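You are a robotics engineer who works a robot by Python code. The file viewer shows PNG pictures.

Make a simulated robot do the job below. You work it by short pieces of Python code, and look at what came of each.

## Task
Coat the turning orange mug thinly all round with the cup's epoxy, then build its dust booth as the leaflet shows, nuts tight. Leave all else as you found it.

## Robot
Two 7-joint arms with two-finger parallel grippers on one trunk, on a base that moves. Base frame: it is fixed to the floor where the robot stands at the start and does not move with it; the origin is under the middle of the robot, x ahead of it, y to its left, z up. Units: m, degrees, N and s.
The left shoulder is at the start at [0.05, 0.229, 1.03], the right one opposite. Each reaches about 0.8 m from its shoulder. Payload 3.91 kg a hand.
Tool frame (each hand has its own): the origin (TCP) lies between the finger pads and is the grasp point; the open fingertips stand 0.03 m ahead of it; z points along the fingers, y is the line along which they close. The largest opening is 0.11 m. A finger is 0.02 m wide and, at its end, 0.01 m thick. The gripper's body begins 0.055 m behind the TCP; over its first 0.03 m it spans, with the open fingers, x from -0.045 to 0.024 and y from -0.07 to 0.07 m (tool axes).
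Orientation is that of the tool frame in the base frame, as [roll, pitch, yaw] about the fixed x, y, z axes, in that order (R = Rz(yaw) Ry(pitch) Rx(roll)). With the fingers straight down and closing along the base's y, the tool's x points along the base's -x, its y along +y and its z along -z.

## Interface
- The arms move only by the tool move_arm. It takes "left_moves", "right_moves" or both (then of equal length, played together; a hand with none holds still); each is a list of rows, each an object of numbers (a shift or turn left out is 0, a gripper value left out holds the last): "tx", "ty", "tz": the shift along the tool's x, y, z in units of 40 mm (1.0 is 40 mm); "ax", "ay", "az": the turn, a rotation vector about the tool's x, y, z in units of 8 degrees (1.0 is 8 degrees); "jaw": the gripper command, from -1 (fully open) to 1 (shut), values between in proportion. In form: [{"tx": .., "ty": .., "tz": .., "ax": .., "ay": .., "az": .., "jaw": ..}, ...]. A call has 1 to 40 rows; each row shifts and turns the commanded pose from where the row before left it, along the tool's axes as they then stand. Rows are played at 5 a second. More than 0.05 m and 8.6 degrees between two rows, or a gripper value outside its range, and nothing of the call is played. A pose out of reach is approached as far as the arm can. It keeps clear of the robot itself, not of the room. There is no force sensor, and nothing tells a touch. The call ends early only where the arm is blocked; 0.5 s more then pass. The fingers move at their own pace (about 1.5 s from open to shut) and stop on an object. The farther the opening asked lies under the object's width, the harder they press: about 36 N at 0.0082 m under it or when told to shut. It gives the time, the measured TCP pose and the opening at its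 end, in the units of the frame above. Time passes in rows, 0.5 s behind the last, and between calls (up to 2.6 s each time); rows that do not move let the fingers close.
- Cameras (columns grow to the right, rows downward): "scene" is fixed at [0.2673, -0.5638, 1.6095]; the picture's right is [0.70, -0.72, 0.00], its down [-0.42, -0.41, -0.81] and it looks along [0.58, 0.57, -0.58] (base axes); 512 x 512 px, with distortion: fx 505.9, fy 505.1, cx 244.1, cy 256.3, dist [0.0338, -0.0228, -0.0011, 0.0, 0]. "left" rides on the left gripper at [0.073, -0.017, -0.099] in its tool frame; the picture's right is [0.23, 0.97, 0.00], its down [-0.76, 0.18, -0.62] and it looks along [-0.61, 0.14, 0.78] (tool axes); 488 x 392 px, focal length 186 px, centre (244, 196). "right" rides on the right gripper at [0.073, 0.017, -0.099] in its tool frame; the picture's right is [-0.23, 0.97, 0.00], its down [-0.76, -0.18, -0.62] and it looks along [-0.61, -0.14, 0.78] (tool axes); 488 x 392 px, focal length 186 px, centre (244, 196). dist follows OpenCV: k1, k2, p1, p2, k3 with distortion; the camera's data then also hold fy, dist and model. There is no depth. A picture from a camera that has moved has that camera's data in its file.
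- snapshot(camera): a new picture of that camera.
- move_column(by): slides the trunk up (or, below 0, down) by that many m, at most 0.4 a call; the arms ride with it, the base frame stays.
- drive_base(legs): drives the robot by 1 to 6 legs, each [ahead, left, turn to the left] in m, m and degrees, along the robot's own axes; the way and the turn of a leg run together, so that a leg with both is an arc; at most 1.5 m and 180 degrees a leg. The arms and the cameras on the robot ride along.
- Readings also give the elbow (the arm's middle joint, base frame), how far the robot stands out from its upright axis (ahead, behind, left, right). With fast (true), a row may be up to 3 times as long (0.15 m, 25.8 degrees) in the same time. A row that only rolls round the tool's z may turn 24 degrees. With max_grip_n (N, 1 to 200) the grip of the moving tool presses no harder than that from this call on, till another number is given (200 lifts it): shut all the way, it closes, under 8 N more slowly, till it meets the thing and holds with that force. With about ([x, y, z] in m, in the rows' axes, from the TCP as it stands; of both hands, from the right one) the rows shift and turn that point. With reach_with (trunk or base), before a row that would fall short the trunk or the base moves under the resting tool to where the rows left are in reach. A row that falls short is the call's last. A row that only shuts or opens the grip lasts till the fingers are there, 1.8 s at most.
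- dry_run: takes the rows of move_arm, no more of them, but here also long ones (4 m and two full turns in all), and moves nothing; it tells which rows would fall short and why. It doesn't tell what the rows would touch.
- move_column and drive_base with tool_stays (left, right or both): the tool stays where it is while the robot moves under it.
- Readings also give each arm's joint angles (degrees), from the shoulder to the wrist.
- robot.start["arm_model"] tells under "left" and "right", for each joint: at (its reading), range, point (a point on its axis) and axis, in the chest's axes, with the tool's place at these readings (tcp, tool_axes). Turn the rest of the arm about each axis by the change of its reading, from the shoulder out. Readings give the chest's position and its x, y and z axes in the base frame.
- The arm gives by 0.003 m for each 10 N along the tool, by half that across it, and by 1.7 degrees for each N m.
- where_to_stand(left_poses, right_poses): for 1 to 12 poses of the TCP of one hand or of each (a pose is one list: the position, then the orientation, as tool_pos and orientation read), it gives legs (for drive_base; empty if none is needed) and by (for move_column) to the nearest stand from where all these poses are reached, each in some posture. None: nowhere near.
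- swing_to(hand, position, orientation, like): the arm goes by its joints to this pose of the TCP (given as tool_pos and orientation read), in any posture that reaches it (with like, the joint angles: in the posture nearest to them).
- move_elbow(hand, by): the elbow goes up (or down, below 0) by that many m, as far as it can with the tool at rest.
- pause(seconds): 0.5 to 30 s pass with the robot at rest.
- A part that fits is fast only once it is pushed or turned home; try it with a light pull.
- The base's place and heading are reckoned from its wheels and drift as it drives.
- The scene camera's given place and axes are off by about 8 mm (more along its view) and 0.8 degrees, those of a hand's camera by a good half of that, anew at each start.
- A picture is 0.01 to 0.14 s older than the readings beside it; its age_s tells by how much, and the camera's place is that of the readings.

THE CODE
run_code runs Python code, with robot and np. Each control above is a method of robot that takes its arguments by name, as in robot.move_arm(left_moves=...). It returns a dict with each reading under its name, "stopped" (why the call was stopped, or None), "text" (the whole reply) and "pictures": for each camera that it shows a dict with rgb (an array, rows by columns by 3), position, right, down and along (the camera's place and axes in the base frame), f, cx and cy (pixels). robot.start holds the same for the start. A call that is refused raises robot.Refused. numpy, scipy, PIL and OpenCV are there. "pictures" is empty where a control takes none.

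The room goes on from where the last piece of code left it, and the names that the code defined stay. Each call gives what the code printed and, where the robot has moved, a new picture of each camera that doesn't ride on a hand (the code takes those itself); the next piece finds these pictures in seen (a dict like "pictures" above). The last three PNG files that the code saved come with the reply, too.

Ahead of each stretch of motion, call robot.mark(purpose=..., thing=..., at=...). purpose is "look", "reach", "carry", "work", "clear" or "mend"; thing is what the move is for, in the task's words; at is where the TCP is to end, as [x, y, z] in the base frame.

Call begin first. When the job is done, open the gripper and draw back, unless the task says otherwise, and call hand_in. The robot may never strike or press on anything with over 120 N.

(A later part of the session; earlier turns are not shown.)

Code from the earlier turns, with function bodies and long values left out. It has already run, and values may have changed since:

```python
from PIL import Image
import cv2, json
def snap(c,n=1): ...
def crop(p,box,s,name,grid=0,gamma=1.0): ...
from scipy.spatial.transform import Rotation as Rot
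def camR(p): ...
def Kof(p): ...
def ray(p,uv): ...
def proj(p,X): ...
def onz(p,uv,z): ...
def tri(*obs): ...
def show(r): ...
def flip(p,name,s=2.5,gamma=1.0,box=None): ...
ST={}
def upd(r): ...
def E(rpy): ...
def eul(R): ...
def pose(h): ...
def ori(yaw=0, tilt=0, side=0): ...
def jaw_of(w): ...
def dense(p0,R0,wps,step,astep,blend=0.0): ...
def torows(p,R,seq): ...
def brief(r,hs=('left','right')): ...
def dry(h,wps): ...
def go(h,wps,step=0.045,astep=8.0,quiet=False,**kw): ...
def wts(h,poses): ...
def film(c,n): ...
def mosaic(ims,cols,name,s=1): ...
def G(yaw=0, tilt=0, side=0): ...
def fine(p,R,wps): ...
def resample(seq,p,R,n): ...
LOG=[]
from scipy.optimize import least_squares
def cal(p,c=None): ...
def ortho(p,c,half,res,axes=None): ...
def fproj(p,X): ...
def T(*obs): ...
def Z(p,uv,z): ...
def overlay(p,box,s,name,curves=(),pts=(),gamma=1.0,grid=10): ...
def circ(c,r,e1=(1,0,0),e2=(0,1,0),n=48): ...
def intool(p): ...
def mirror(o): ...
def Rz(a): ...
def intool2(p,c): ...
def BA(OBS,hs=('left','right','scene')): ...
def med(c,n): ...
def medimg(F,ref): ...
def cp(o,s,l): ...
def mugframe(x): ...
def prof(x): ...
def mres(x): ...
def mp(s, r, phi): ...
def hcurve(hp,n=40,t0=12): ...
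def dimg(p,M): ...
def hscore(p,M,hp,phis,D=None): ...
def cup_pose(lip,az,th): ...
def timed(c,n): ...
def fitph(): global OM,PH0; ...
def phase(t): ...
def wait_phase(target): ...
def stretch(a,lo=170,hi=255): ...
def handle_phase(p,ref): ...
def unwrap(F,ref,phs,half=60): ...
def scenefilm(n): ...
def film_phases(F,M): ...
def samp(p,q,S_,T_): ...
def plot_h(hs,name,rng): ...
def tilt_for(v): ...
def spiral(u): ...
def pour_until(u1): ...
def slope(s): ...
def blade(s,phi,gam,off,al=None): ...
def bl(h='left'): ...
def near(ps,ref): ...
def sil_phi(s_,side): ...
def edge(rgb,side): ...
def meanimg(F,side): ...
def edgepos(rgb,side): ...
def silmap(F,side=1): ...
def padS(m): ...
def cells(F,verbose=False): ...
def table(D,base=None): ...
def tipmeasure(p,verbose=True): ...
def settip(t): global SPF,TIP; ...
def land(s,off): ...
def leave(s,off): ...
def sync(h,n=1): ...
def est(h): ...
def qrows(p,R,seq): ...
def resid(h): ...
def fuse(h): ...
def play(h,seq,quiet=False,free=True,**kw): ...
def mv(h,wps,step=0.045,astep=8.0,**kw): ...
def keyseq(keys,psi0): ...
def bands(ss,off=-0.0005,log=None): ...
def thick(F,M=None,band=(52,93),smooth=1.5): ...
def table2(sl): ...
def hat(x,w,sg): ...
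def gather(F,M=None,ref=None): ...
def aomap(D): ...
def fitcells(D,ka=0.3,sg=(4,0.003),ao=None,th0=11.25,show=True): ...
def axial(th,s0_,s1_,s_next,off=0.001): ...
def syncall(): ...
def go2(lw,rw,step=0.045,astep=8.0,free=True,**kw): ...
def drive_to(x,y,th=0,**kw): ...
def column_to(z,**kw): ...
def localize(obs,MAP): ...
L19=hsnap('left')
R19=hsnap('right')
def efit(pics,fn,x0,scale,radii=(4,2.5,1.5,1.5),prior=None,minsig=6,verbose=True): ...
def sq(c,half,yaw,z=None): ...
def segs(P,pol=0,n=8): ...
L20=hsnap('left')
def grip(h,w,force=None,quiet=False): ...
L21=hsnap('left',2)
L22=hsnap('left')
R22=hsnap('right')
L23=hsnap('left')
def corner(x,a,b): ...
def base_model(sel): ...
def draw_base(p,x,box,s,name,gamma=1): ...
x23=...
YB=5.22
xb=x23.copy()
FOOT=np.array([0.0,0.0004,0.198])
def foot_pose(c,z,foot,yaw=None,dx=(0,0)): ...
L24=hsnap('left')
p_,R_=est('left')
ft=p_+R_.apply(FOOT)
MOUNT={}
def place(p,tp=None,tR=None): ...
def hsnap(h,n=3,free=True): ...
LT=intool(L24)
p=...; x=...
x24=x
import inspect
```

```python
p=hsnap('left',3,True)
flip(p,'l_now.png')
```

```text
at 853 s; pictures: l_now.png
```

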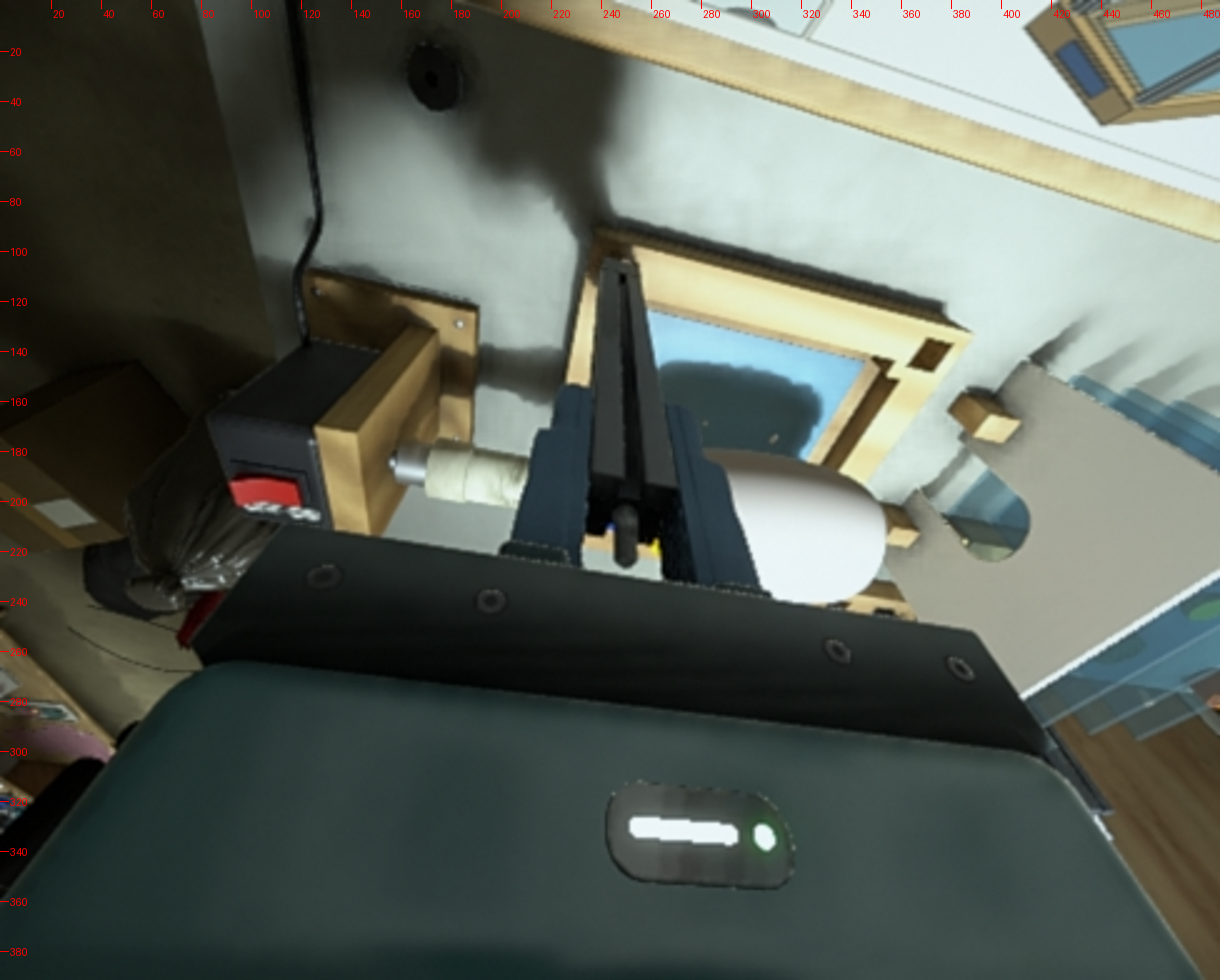

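```python
robot.mark(purpose='carry',thing='post into the back-left socket',at=[0.9963,0.0249,1.014])
p0,R0=est('left')
r=mv('left',[((p0[0],p0[1],1.032),None)],step=0.006,free=False)
e,ea=resid('left')
if e[2]<0.002:
    r=mv('left',[((p0[0],p0[1],1.016),None)],step=0.008,free=False)
p=hsnap('left',3,False); crop(p,(200,70,320,230),6,'l_now.png',10,0.7)
```

```text
t=853.7 left at [0.9963 0.0249 1.032 ] res mm [ 1.8 -0.  -0.8] deg [-0.2  0.1  0. ] open 0.0217 q [92.0, 45.4, -98.2, 81.3, -87.4, 83.5, 40.2]
t=854.6 left at [0.9963 0.0249 1.016 ] res mm [ 1.8 -0.5  2.1] deg [-0.1  0.4  0.1] open 0.0217 q [90.5, 44.9, -98.5, 80.4, -87.9, 82.2, 39.9]
at 855 s; pictures: scene, l_now.png
```

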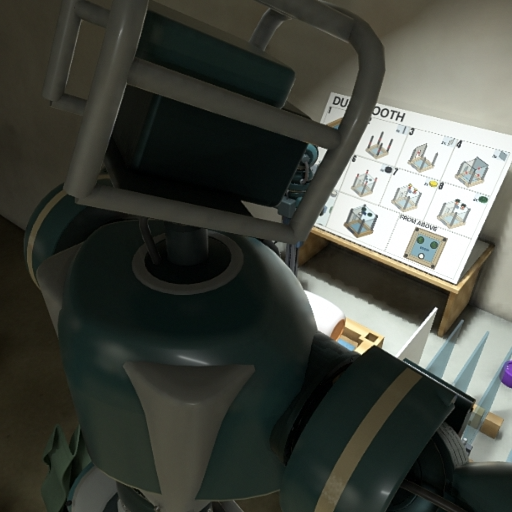

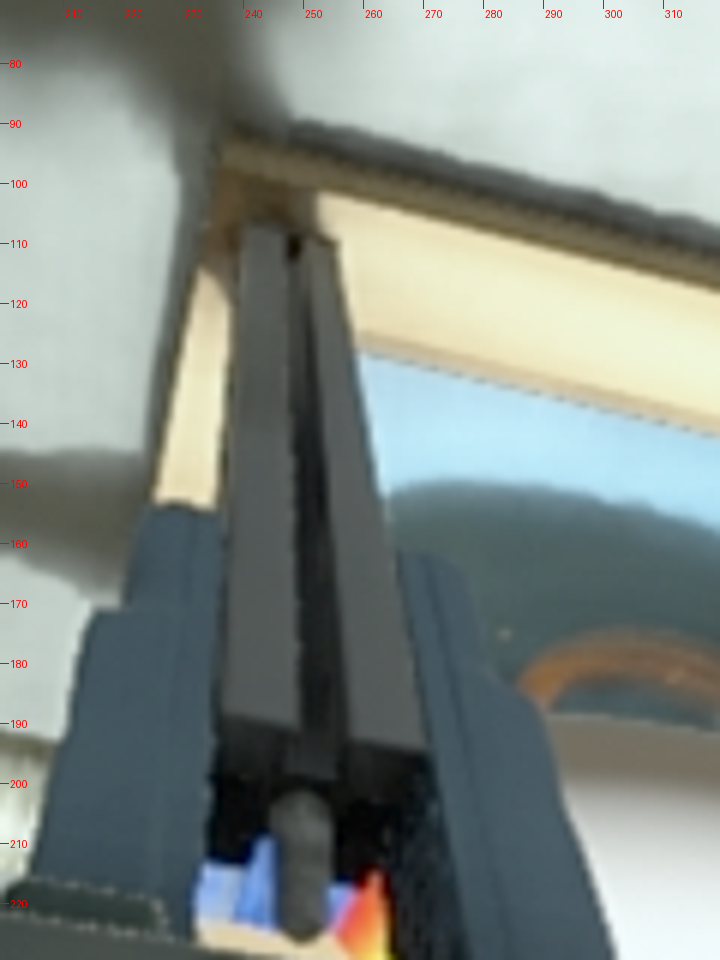

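```python
robot.mark(purpose='work',thing='press the post home in the back-left socket',at=[0.9968,0.0247,1.012])
r=mv('left',[((0.9968,0.0247,1.007),None)],step=0.004,free=False)
print(pose('left')[0])
p=hsnap('left',3,False); crop(p,(200,70,320,230),6,'l_now.png',10,0.7)
```

```text
t=856.2 left at [0.9968 0.0247 1.007 ] res mm [ 1.4 -0.1  3.8] deg [0.1 0.4 0.1] open 0.0217 q [89.8, 44.5, -98.7, 79.9, -88.4, 81.6, 40.0]
[0.9982 0.0246 1.0108]
at 857 s; pictures: scene, l_now.png
```

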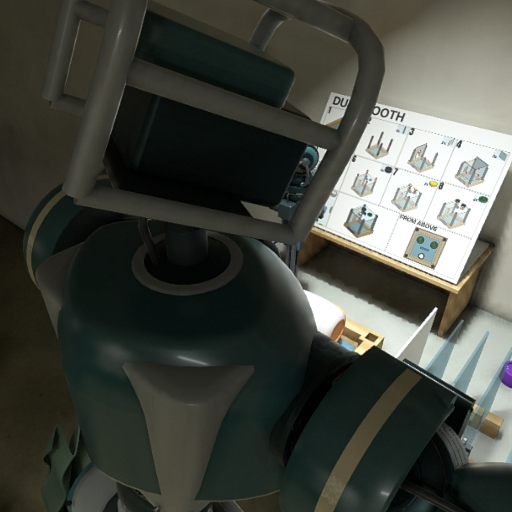

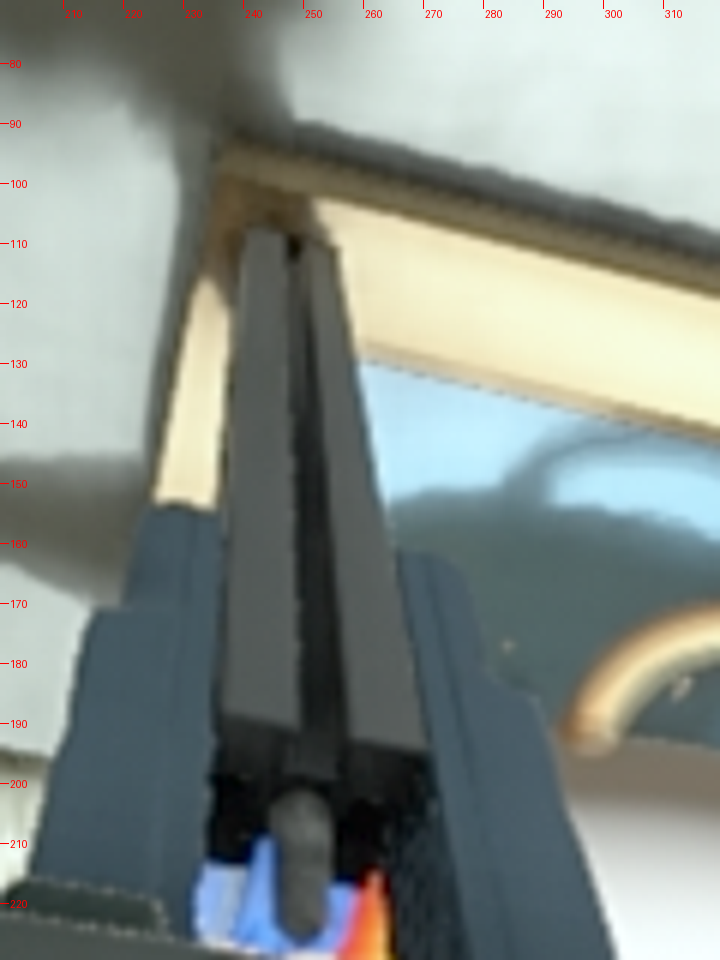

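```python
r=mv('left',[((0.9972,0.0247,1.000),None)],step=0.004,free=False)
print(pose('left')[0])
p=hsnap('left',3,False); crop(p,(200,70,320,230),6,'l_now.png',10,0.7)
```

```text
t=860.3 left at [0.9972 0.0247 1.    ] res mm [ 0.5 -0.1 10. ] deg [0.2 0.3 0.1] open 0.0217 q [89.6, 44.3, -98.7, 79.6, -88.5, 81.6, 39.9]
[0.9977 0.0246 1.01  ]
at 861 s; pictures: scene, l_now.png
```

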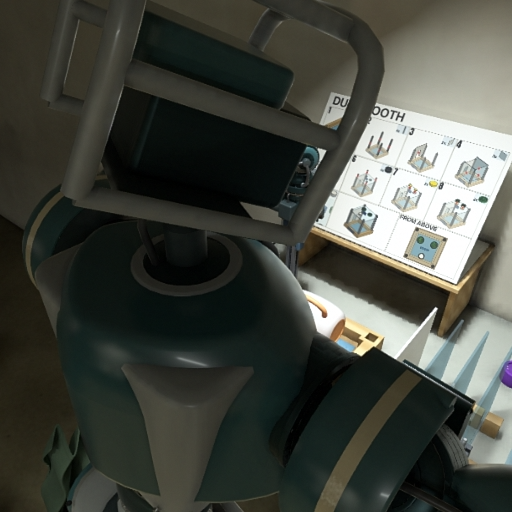

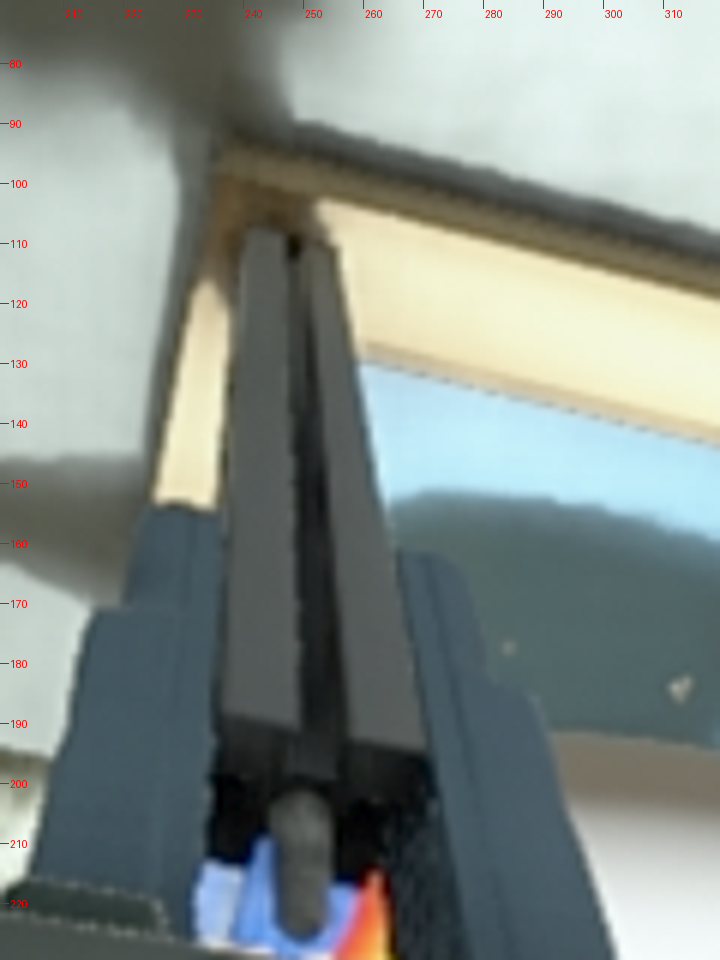

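```python
robot.mark(purpose='work',thing='light pull on the post to check that it holds',at=[0.9975,0.0247,1.013])
pa=hsnap('left',3,False)
r=mv('left',[((0.9974,0.0247,1.0135),None)],step=0.007,free=False)
print(pose('left')[0])
pb=hsnap('left',3,False); crop(pb,(200,70,320,230),6,'l_now.png',10,0.7)
def shift(pa,pb,box):
    a=cv2.cvtColor(pa['rgb'],cv2.COLOR_RGB2GRAY).astype(np.float32)[box[1]:box[3],box[0]:box[2]]; b=cv2.cvtColor(pb['rgb'],cv2.COLOR_RGB2GRAY).astype(np.float32)[box[1]:box[3],box[0]:box[2]]
    W=np.eye(2,3,dtype=np.float32)
    try: cc,W=cv2.findTransformECC(a,b,W,cv2.MOTION_TRANSLATION,(3,100,1e-6),None,1)
    except Exception as e: return None
    return np.round(W[:,2],2),round(cc,3)
print('BR socket',shift(pa,pb,(355,125,392,160)),'turner foot',shift(pa,pb,(165,110,200,140)),'switch',shift(pa,pb,(85,180,135,215)),'post top',shift(pa,pb,(236,180,268,215)))
```

```text
t=862.6 left at [0.9974 0.0247 1.0135] res mm [ 1.  -0.1 -0. ] deg [0.2 0.4 0.1] open 0.0217 q [90.0, 44.6, -98.5, 80.2, -88.4, 82.0, 40.1]
[0.9984 0.0246 1.0135]
BR socket (array([-1.28, -1.27], dtype=float32), 0.986) turner foot (array([ 0.4 , -0.39], dtype=float32), 0.912) switch (array([ 2.1 , -0.59], dtype=float32), 0.98) post top (array([ 0.01, -0.01], dtype=float32), 0.997)
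at 863 s; pictures: scene, l_now.png
```

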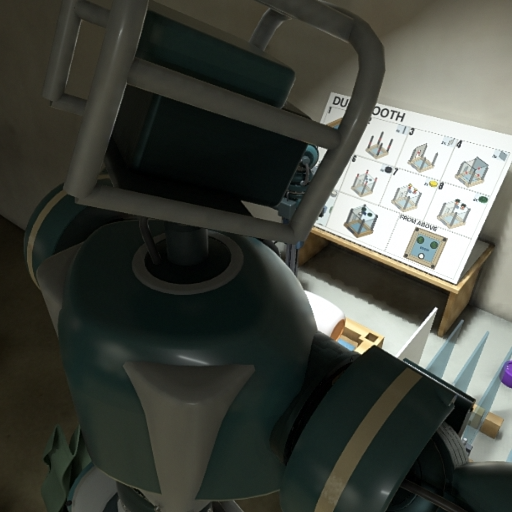

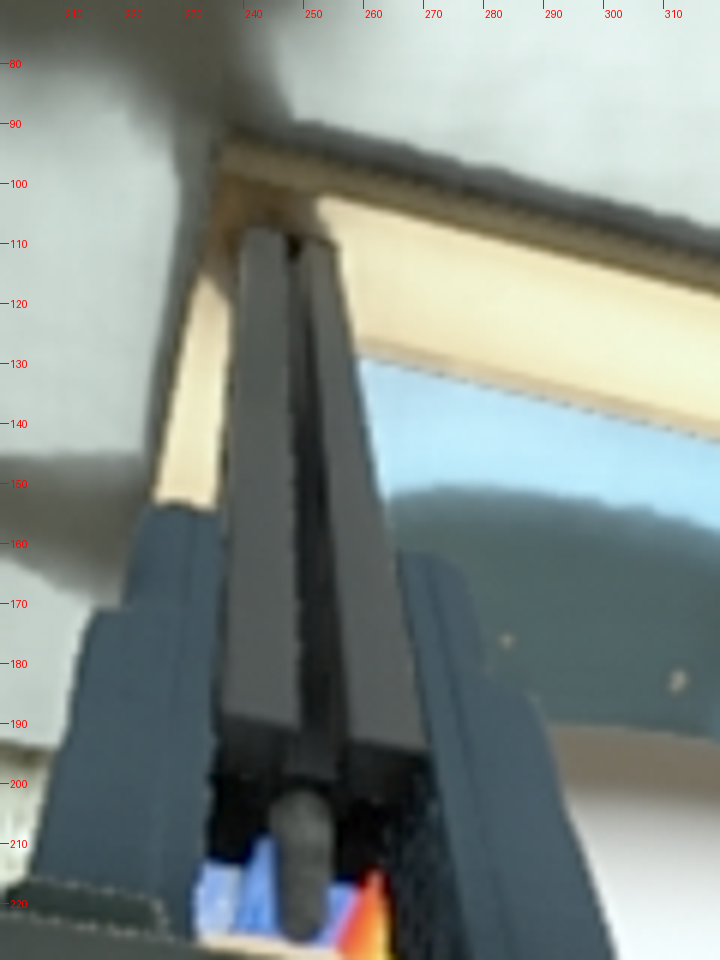

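```python
def pred(pa,pb,uv,z):
    X=Z(pa,uv,z); return np.round(fproj(cal(pb),X)[0]-np.array(uv),2)
for nm,box,z in [('BR socket',(358,128,388,156),0.84),('BL corner',(228,85,260,103),0.84),('BL inner',(260,118,290,140),0.84),('turner foot',(170,115,198,140),0.81),('turner foot L',(115,102,140,128),0.81),('switch',(85,180,135,215),0.93),('nut',(155,10,195,50),0.81),('rack',(375,152,412,182),0.83),('drip',(278,168,292,184),0.815)]:
    c=((box[0]+box[2])/2,(box[1]+box[3])/2); print(nm,shift(pa,pb,box),pred(pa,pb,c,z))
print(pa['tp'],pb['tp'])
crop(pa,(225,85,270,130),14,'a.png',0,0.6); crop(pb,(225,85,270,130),14,'b.png',0,0.6)
mosaic([np.array(Image.open('a.png')),np.array(Image.open('b.png'))],2,'ab.png')
```

```text
BR socket (array([-1.25, -1.25], dtype=float32), 0.987) [-1.41 -0.69]
BL corner (array([-0.03, -0.22], dtype=float32), 0.991) [-0.09 -0.23]
BL inner (array([-0.34, -0.9 ], dtype=float32), 0.911) [-0.42 -0.59]
turner foot (array([ 0.4 , -0.37], dtype=float32), 0.889) [ 0.52 -0.56]
turner foot L (array([ 1.27, -0.22], dtype=float32), 0.977) [ 1.12 -0.46]
switch (array([ 2.1 , -0.59], dtype=float32), 0.98) [ 1.65 -1.5 ]
nut (array([ 0.43, -0.5 ], dtype=float32), 0.957) [0.76 0.51]
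rack (array([-1.28, -1.47], dtype=float32), 0.951) [-1.44 -0.86]
drip None [-0.41 -0.91]
[0.9977 0.0246 1.01  ] [0.9984 0.0246 1.0135]
at 863 s; pictures: a.png, b.png, ab.png
```

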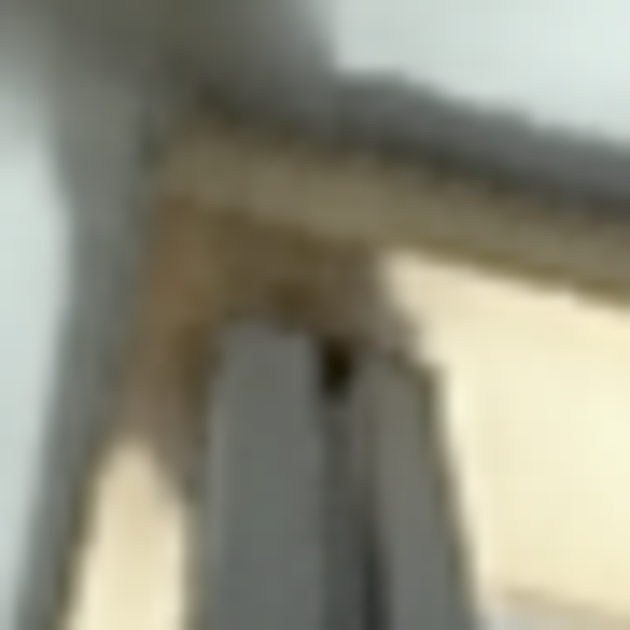

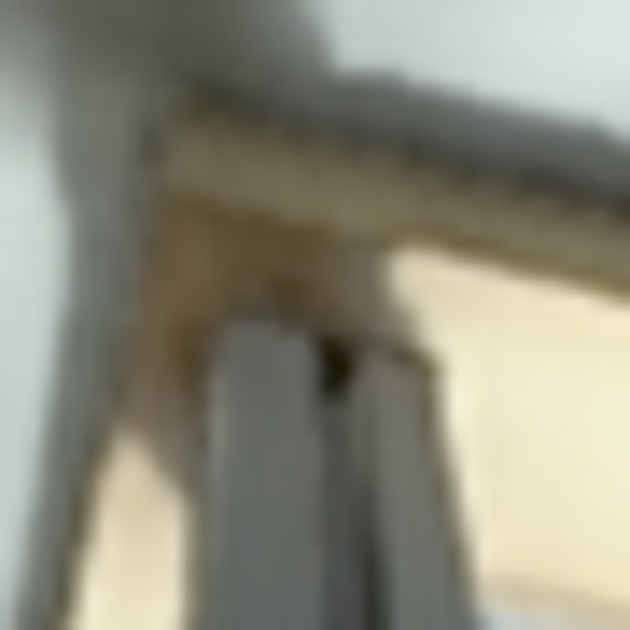

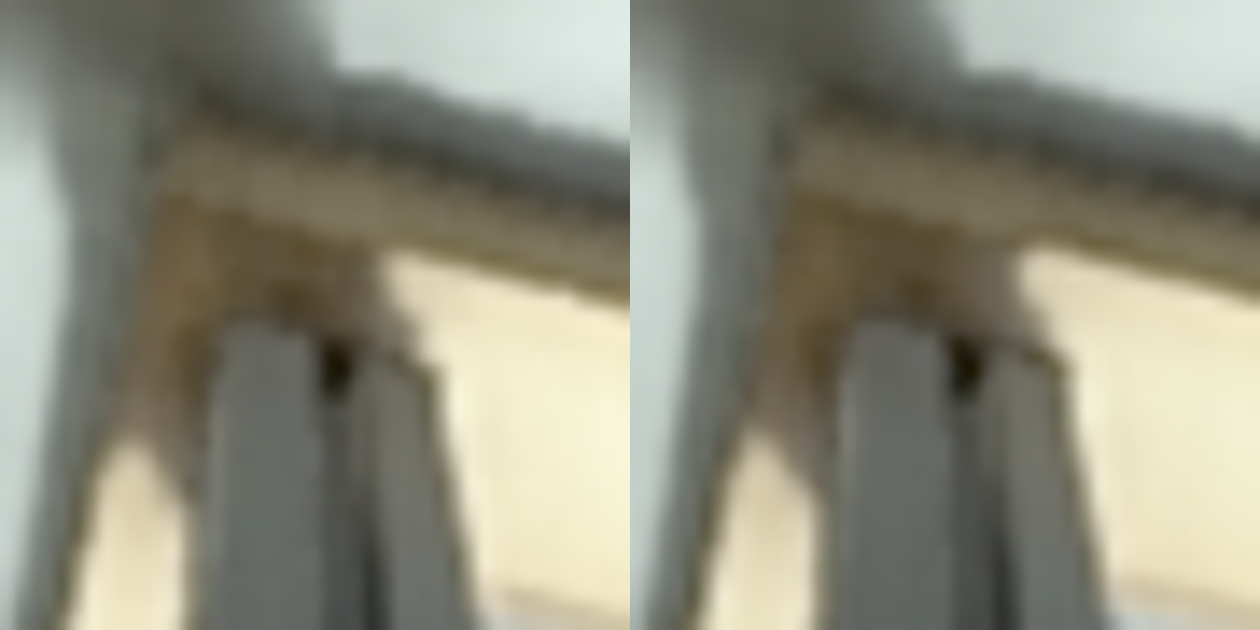

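```python
def gimg(p):
    g=cv2.cvtColor(p['rgb'],cv2.COLOR_RGB2GRAY).astype(np.float32); g=np.log(g+25)
    return cv2.GaussianBlur(g,(0,0),0.8)-cv2.GaussianBlur(g,(0,0),5)
def vo(pa,pb,patches,verbose=False,init=None):
    """pa: reference picture (pose trusted); patches (box,z) in pa; returns the TCP pose of pb that aligns them"""
    ga,gb=gimg(pa),gimg(pb); X=[];I=[];K=[]
    qa=cal(pa)
    for k,(box,z) in enumerate(patches):
        u,v=np.meshgrid(np.arange(box[0],box[2]),np.arange(box[1],box[3])); uv=np.c_[u.ravel(),v.ravel()].astype(float)
        d=np.c_[(uv-[qa['cx'],qa['cy']])/qa['f'],np.ones(len(uv))]@camR(qa).T
        if np.isscalar(z): t=(z-qa['position'][2])/d[:,2]
        else: P0,n=z; t=((np.array(P0)-qa['position'])@n)/(d@n)
        X.append(qa['position']+d*t[:,None]); I.append(ga[v.ravel(),u.ravel()]); K+=[k]*len(uv)
    X=np.vstack(X);I=np.concatenate(I);K=np.array(K)
    tp,tR=(pb['tp'],pb['tR']) if init is None else init
    from scipy.ndimage import map_coordinates,spline_filter
    gs=spline_filter(gb,3)
    def f(z):
        q=cal(place(dict(pb),tp+z[:3]*1e-3,Rot.from_rotvec(z[3:]*3e-3)*tR)); uv=fproj(q,X)
        return np.r_[map_coordinates(gs,[uv[:,1],uv[:,0]],order=3,prefilter=False,mode='nearest')-I,z*0.002]
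    s=least_squares(f,np.zeros(6),loss='soft_l1',f_scale=0.03,diff_step=None,x_scale=1.0)
    if verbose: print([round(float(np.sqrt(np.mean(s.fun[:-6][K==k]**2))),3) for k in range(len(patches))])
    return tp+s.x[:3]*1e-3,Rot.from_rotvec(s.x[3:]*3e-3)*tR
for i in range(-8,0): print(i,LOG[i]['hand'],np.round(LOG[i]['tp'],4))
ref=LOG[-6]
PT=[((356,126,390,158),0.84),((290,105,350,140),0.84),((116,104,140,126),0.812),((172,116,196,140),0.812),((158,12,190,48),0.81),((378,154,410,180),0.835),((88,186,132,212),0.94),((112,20,135,95),0.803)]
for i in range(-5,0):
    a,R=vo(ref,LOG[i],PT,True); print(np.round(LOG[i]['tp'],4),'->',np.round(a,4),np.round(np.degrees((R*ref['tR'].inv()).as_rotvec()),2))
```

```text
-8 left [1.     0.0233 1.0749]
-7 left [0.9963 0.0249 1.0441]
-6 left [0.9963 0.0249 1.0441]
-5 left [0.9981 0.0244 1.0181]
-4 left [0.9982 0.0246 1.0108]
-3 left [0.9977 0.0246 1.01  ]
-2 left [0.9977 0.0246 1.01  ]
-1 left [0.9984 0.0246 1.0135]
[0.045, 0.035, 0.088, 0.055, 0.091, 0.07, 0.196, 0.056]
[0.9981 0.0244 1.0181] -> [0.9933 0.0275 1.0169] [-0.62 -0.65  0.26]
[0.056, 0.073, 0.101, 0.06, 0.102, 0.09, 0.226, 0.058]
[0.9982 0.0246 1.0108] -> [0.9925 0.027  1.0103] [-0.42 -0.86  0.33]
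[0.053, 0.041, 0.104, 0.067, 0.104, 0.086, 0.221, 0.062]
[0.9977 0.0246 1.01  ] -> [0.9925 0.0268 1.0102] [-0.33 -0.89  0.42]
[0.053, 0.04, 0.106, 0.067, 0.103, 0.086, 0.222, 0.062]
[0.9977 0.0246 1.01  ] -> [0.9925 0.0268 1.0102] [-0.32 -0.88  0.42]
[0.049, 0.04, 0.083, 0.055, 0.093, 0.082, 0.214, 0.059]
[0.9984 0.0246 1.0135] -> [0.993  0.0274 1.0133] [-0.54 -0.74  0.31]
at 863 s; pictures: none, as the robot has not moved
```

```python
robot.mark(purpose='work',thing='lift the post clear and press it home again',at=[0.9975,0.0247,1.010])
r=mv('left',[((0.9975,0.0247,1.040),None)],step=0.014,free=False)
seq=[]
for z in [1.019,1.014,1.010,1.005,0.997]:
    r=mv('left',[((0.9975,0.0247,z),None)],step=0.011,free=False)
    seq.append((z,hsnap('left',3,False)))
PT2=[((356,126,390,158),0.84),((290,110,350,140),0.84),((116,106,140,128),0.812),((172,118,196,142),0.812),((158,12,190,50),0.81),((380,156,412,182),0.835),((88,186,132,214),0.94),((112,20,135,95),0.803)]
refp=LOG[-7]  # pressed picture
print(refp['tp'])
for z,p in seq:
    a,R=vo(refp,p,PT2); print(z,np.round(p['tp'],4),'->',np.round(a,4),np.round(np.degrees((R*refp['tR'].inv()).as_rotvec()),2),'post',shift(refp,p,(236,180,268,215)))
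```

```text
t=864.1 left at [0.9975 0.0247 1.04  ] res mm [ 0.6 -0.2  2. ] deg [ 0.2 -0.1  0. ] open 0.0217 q [92.6, 45.1, -97.4, 81.3, -87.6, 84.9, 40.6]
t=865.0 left at [0.9975 0.0247 1.019 ] res mm [ 1.8 -1.9 20.3] deg [ 0.5 -0.1  0.1] open 0.0217 q [91.9, 44.4, -97.2, 80.1, -88.0, 84.7, 40.2]
t=866.1 left at [0.9975 0.0247 1.014 ] res mm [-0.6 -3.3 24.9] deg [ 0.8 -0.4  0.2] open 0.0218 q [91.8, 44.4, -97.2, 80.4, -88.4, 84.4, 40.5]
t=867.2 left at [0.9975 0.0247 1.01  ] res mm [ 2.  -2.5 28.8] deg [ 0.5 -1.1  0.1] open 0.0218 q [91.7, 44.6, -97.2, 80.6, -88.8, 83.9, 40.6]
t=868.5 left at [0.9975 0.0247 1.005 ] res mm [ 1.6 -2.9 29.1] deg [ 0.7 -1.3  0.3] open 0.0218 q [91.3, 44.7, -97.3, 80.8, -89.2, 83.3, 40.8]
t=869.8 left at [0.9975 0.0247 0.997 ] res mm [ 2.2 -2.7 27.1] deg [ 0.7 -1.2  0.3] open 0.021 q [90.4, 44.5, -97.6, 80.5, -89.6, 82.3, 40.8]
[0.9977 0.0246 1.01  ]
1.019 [0.9993 0.0228 1.0393] -> [0.9985 0.0226 1.0381] [ 0.49 -0.43  0.  ] post (array([ 0.08, -0.22], dtype=float32), 0.981)
1.014 [0.9969 0.0214 1.0389] -> [0.999  0.0224 1.0377] [ 0.51 -0.83  0.02] post (array([ 0.21, -0.02], dtype=float32), 0.981)
1.01 [0.9995 0.0222 1.0388] -> [1.0002 0.0225 1.0366] [ 0.5  -1.22  0.01] post (array([0.3 , 0.51], dtype=float32), 0.939)
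1.005 [0.9991 0.0218 1.0341] -> [1.0001 0.0218 1.0334] [ 0.6  -1.58  0.01] post (array([0.32, 4.33], dtype=float32), 0.968)
0.997 [0.9997 0.022  1.0241] -> [1.0007 0.0222 1.023 ] [ 0.54 -1.49  0.04] post (array([ 1.09, 16.67], dtype=float32), 0.967)
at 870 s; pictures: scene
```

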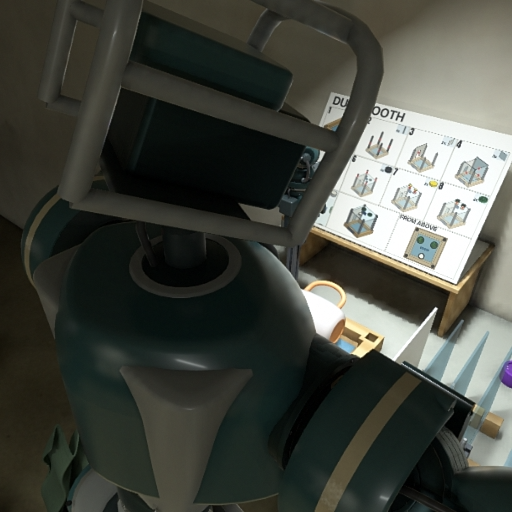

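```python
robot.mark(purpose='mend',thing='post: take the load off the socket rim',at=[0.9965,0.0249,1.029])
r=mv('left',[((0.9965,0.0249,1.029),None)],step=0.012,free=False)
p=hsnap('left',4,True); pm=p
crop(p,(200,70,320,250),6,'l_now.png',10,0.7); flip(p,'l_full.png')
```

```text
t=871.5 left at [0.9965 0.0249 1.029 ] res mm [-0.7  1.1  1.9] deg [0.1 0.2 0.1] open 0.022 q [92.7, 45.2, -99.3, 81.2, -87.0, 83.2, 40.3]
at 872 s; pictures: scene, l_now.png, l_full.png
```

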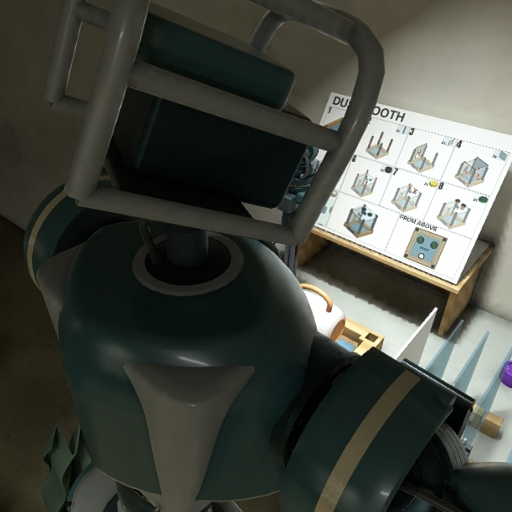

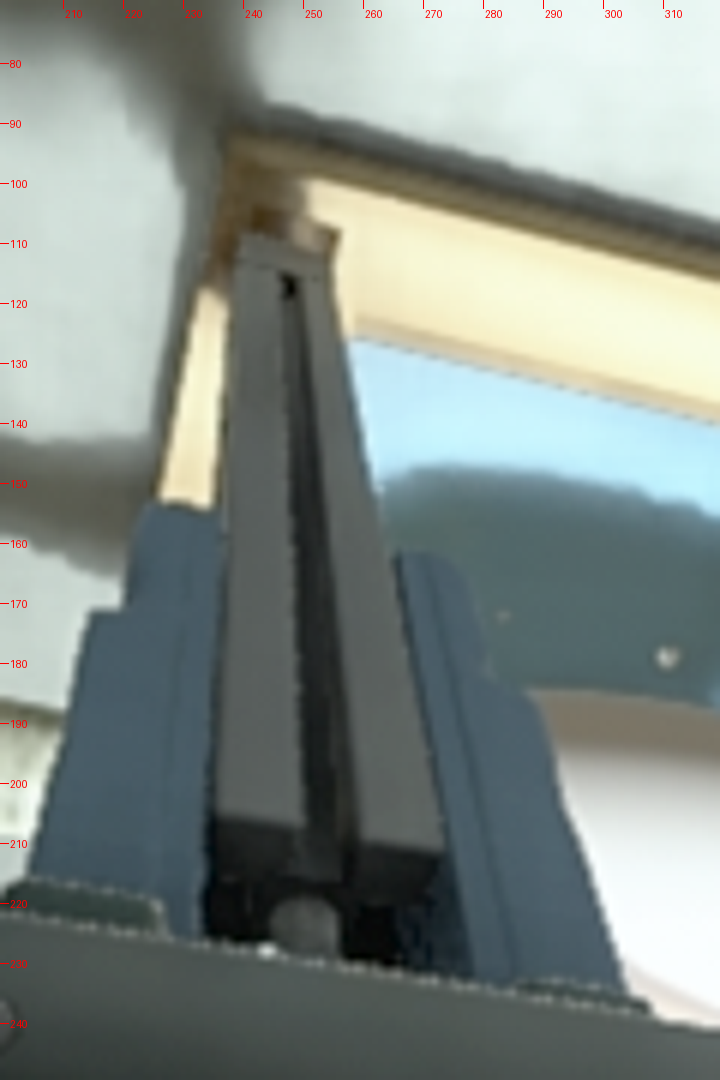

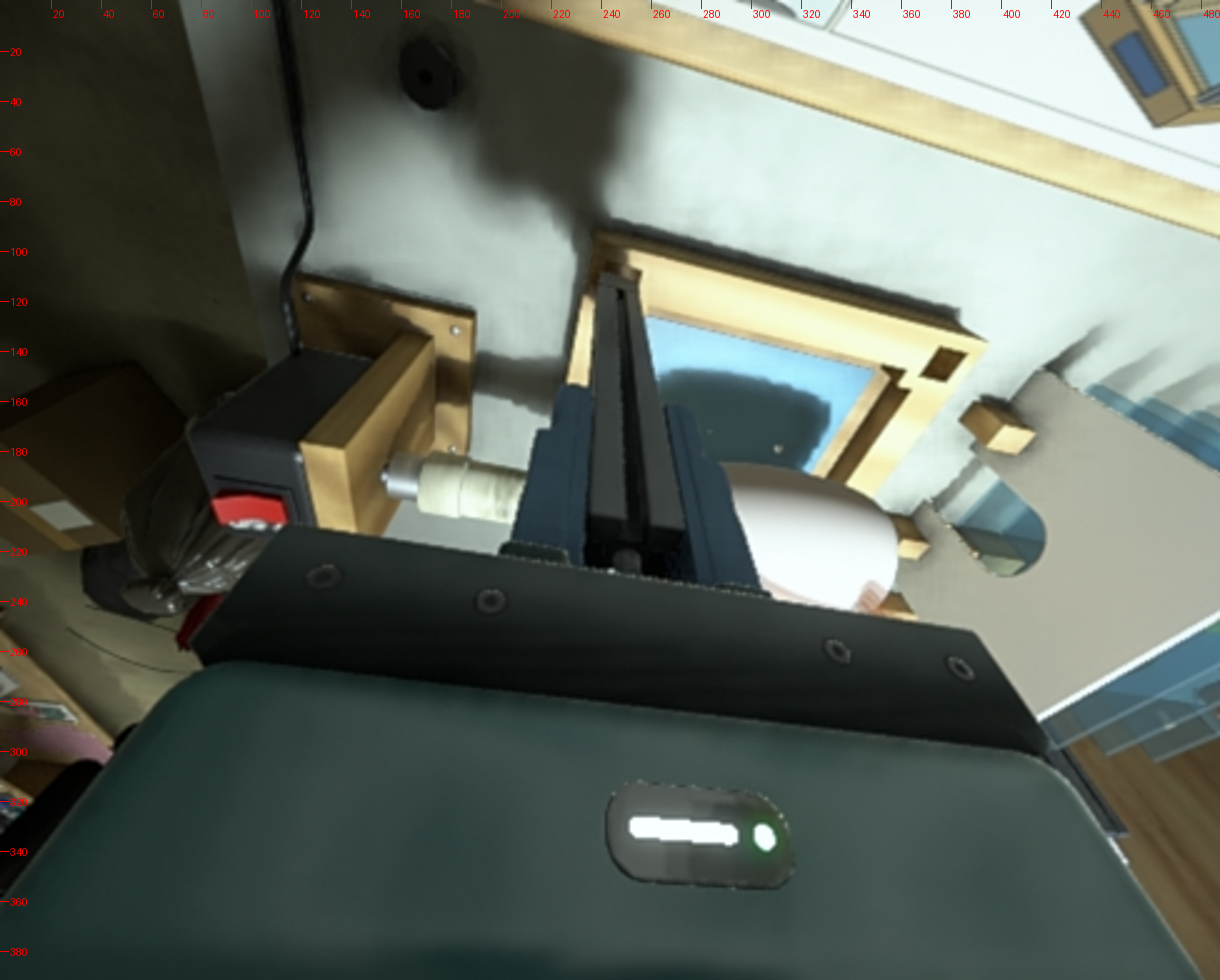

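```python
for i in range(-14,0): print(i,np.round(LOG[i]['tp'],4))
hov=LOG[-12]
ims=[]
for q in [hov,LOG[-7],seq[0][1],seq[2][1],seq[4][1],pm]:
    crop(q,(228,88,268,128),10,'a.png',0,0.6); ims.append(np.array(Image.open('a.png')))
mosaic(ims,3,'ab.png')
def toolpt(p,uv,z):
    q=intool(p); d=camR(q)@np.r_[(np.array(uv)-[q['cx'],q['cy']])/q['f'],1]; return q['position']+d*(z-q['position'][2])/d[2]
print(toolpt(hov,(247,103.5),0.198),toolpt(pm,(246.5,109.5),0.183))
```

```text
-14 [1.     0.0233 1.0749]
-13 [0.9963 0.0249 1.0441]
-12 [0.9963 0.0249 1.0441]
-11 [0.9981 0.0244 1.0181]
-10 [0.9982 0.0246 1.0108]
-9 [0.9977 0.0246 1.01  ]
-8 [0.9977 0.0246 1.01  ]
-7 [0.9984 0.0246 1.0135]
-6 [0.9993 0.0228 1.0393]
-5 [0.9969 0.0214 1.0389]
-4 [0.9995 0.0222 1.0388]
-3 [0.9991 0.0218 1.0341]
-2 [0.9997 0.022  1.0241]
-1 [0.9965 0.0249 1.029 ]
[ 0.0109 -0.0024  0.198 ] [ 0.0062 -0.0021  0.183 ]
at 872 s; pictures: a.png, ab.png
```

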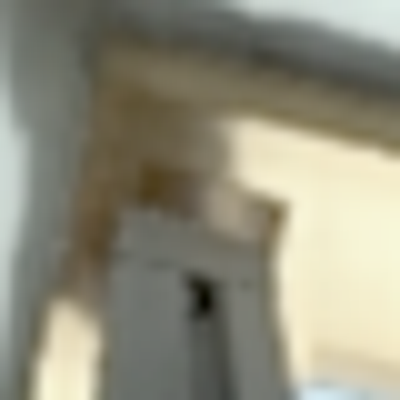

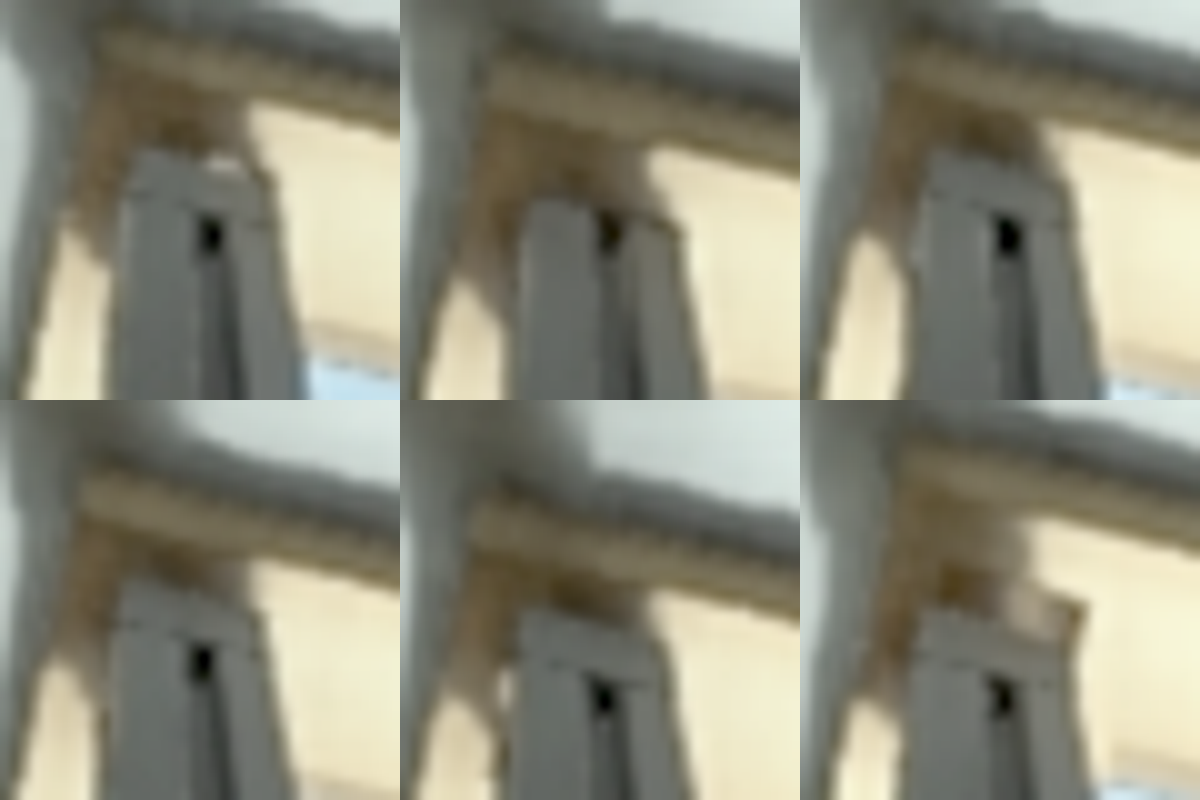

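```python
LP=0.213
def post_pts(x,loc):
    # x: top centre (3) in tool, rot x, rot y (deg); loc: points in post frame (z down from top)
    R=Rot.from_euler('xy',x[3:5],degrees=True); return np.array(x[:3])+R.apply(loc)
def post_model(x,p):
    w=0.011; P=lambda a,b,c: p['tp']+p['tR'].apply(post_pts(x,[a,b,c]))
    out=[]
    for s in(-1,1):
        out.append((P(w,s*w,0.05),P(w,s*w,0.20),0,14))
        out.append((P(w,s*w,0.0),P(w,s*w,0.05),0,8))
        out.append((P(w,s*0.004,0),P(w,s*w,0),0,6))
    out.append((P(w-0.0005,-0.0105,LP),P(w-0.0005,0.0105,LP),0,10))
    return out
def fitpost(p,x0,show=None):
    x=efit([p],post_model,x0,[1e-3,1e-3,1e-3,0.3,0.3],radii=(2.5,1.5,1.2),prior=[1,0.3,0.1,0.1,0.05],minsig=3)
    if show:
        y0=int(fproj(cal(p),p['tp']+p['tR'].apply(post_pts(x,[0.011,0,LP])))[0][1])-15; xc=int(fproj(cal(p),p['tp'])[0][0])
        overlay(p,(xc-30,y0,xc+30,y0+130),8,show,[np.array(s[:2]) for s in post_model(x,p)],gamma=0.6)
    return x
x_h=fitpost(hov,[0,0,-0.015,0,0],'a.png'); x_m=fitpost(pm,[0,0,-0.030,0,-1.3],'b.png')
print(post_pts(x_h,[0,0,LP]),post_pts(x_m,[0,0,LP]))
mosaic([np.array(Image.open('a.png')),np.array(Image.open('b.png'))],2,'ab.png')
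SEL={id(pm):(['BR'],[(3,0.05,0.85),(2,0.65,0.98),(0,0.02,0.35)]),id(hov):(['BR'],[(3,0.05,0.85),(2,0.65,0.98),(0,0.02,0.35)])}
for q in(hov,pm):
    xx=efit([q],base_model(SEL),xb,[1e-3,1e-3,0.2,1e-3,1e-3,1e-3],radii=(2,1.5,1.2),prior=[0.02,0.02,0.05,10,10,10]); print(corner(xx,1,1))
```

```text
efit [ 0.0006 -0.001  -0.0166  0.4311  0.2327] n 71 med|r| 0.22
efit [ 0.0002 -0.0007 -0.0308  0.4424 -1.182 ] n 71 med|r| 0.14
[ 0.0015 -0.0026  0.1964] [-0.0042 -0.0024  0.1821]
efit [ 0.8962 -0.0945  5.1969  0.84    0.0105  0.1299] n 65 med|r| 0.10
[0.9958 0.025  0.84  ]
efit [ 0.8968 -0.0952  5.106   0.84    0.0106  0.1299] n 63 med|r| 0.06
[0.9965 0.0242 0.84  ]
at 872 s; pictures: a.png, b.png, ab.png
```

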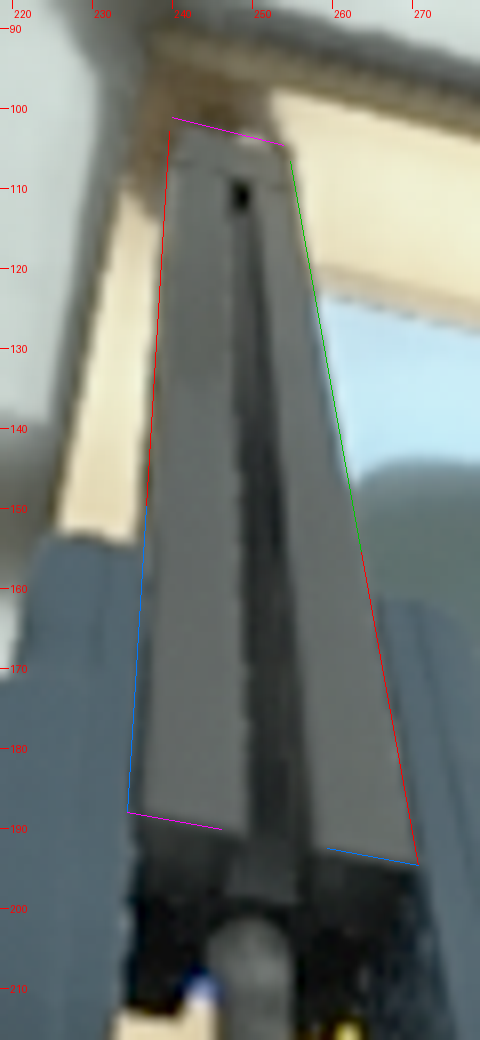

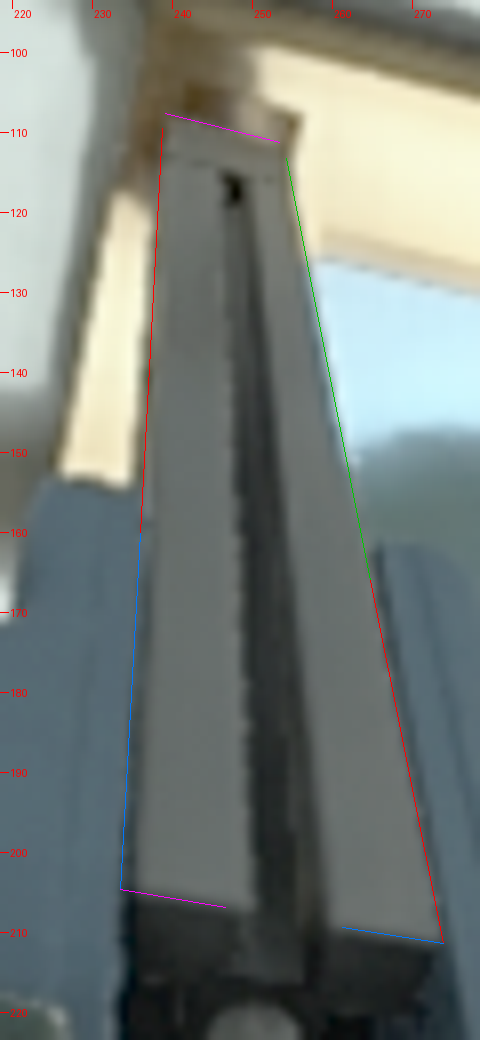

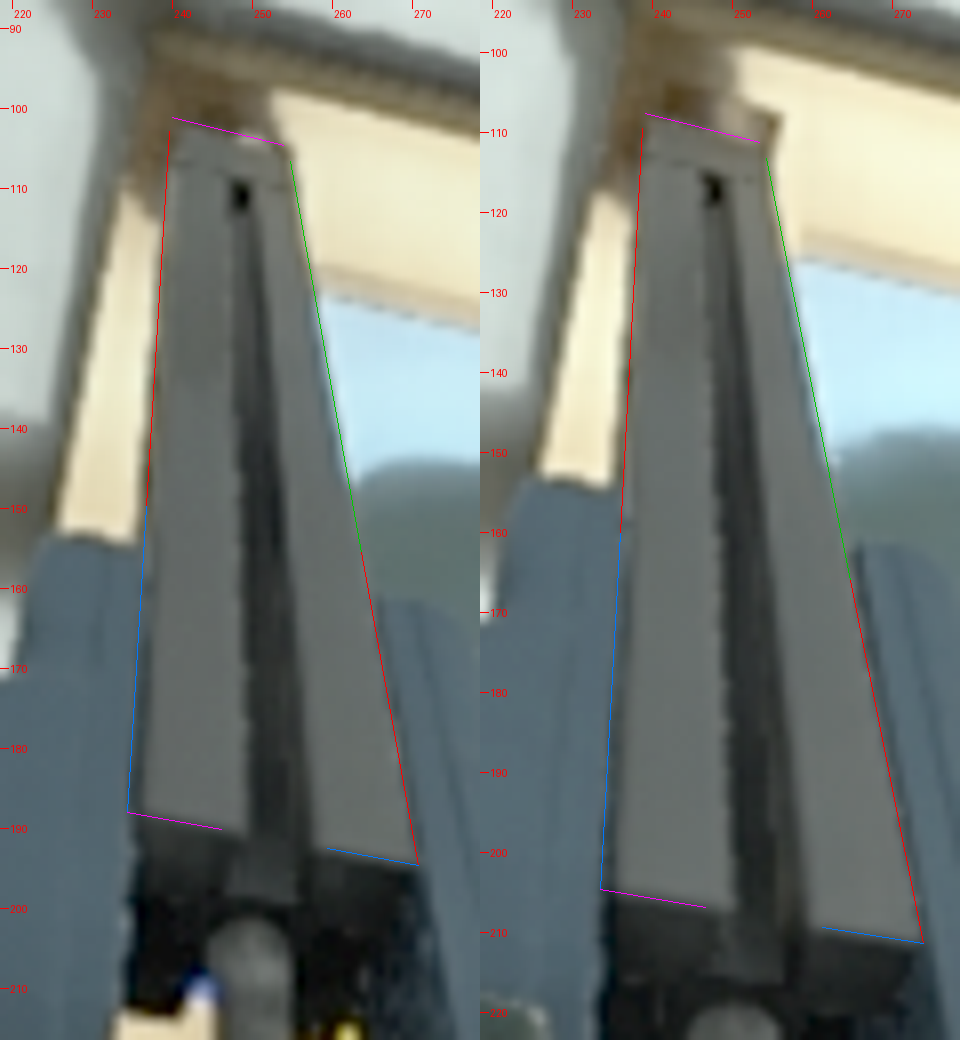

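```python
pm=hsnap('left',8,True)
xx=efit([pm],base_model({id(pm):(['BR'],[(3,0.05,0.85),(2,0.65,0.98),(0,0.02,0.35)])}),xb,[1e-3,1e-3,0.2,1e-3,1e-3,1e-3],radii=(2,1.5,1.2),prior=[0.02,0.02,0.05,10,10,10])
def W(p,x,loc): return p['tp']+p['tR'].apply(post_pts(x,loc))
overlay(pm,(232,96,264,122),36,'a.png',[sq(corner(xx,1,1),0.011,xx[2]),W(pm,x_m,[[0.0105,-0.0105,LP],[0.0105,0.0105,LP]])],gamma=0.6,grid=2)
overlay(hov,(232,92,264,118),36,'b.png',[sq([0.9958,0.025,0.84],0.011,xx[2]),W(hov,x_h,[[0.0105,-0.0105,LP],[0.0105,0.0105,LP]])],gamma=0.6,grid=2)
overlay(pm,(360,130,392,160),32,'c.png',[sq(corner(xx,1,-1),0.011,xx[2])],gamma=1,grid=2)
```

```text
efit [ 0.8966 -0.0955  5.0851  0.84    0.0106  0.1299] n 65 med|r| 0.08
at 876 s; pictures: a.png, b.png, c.png
```

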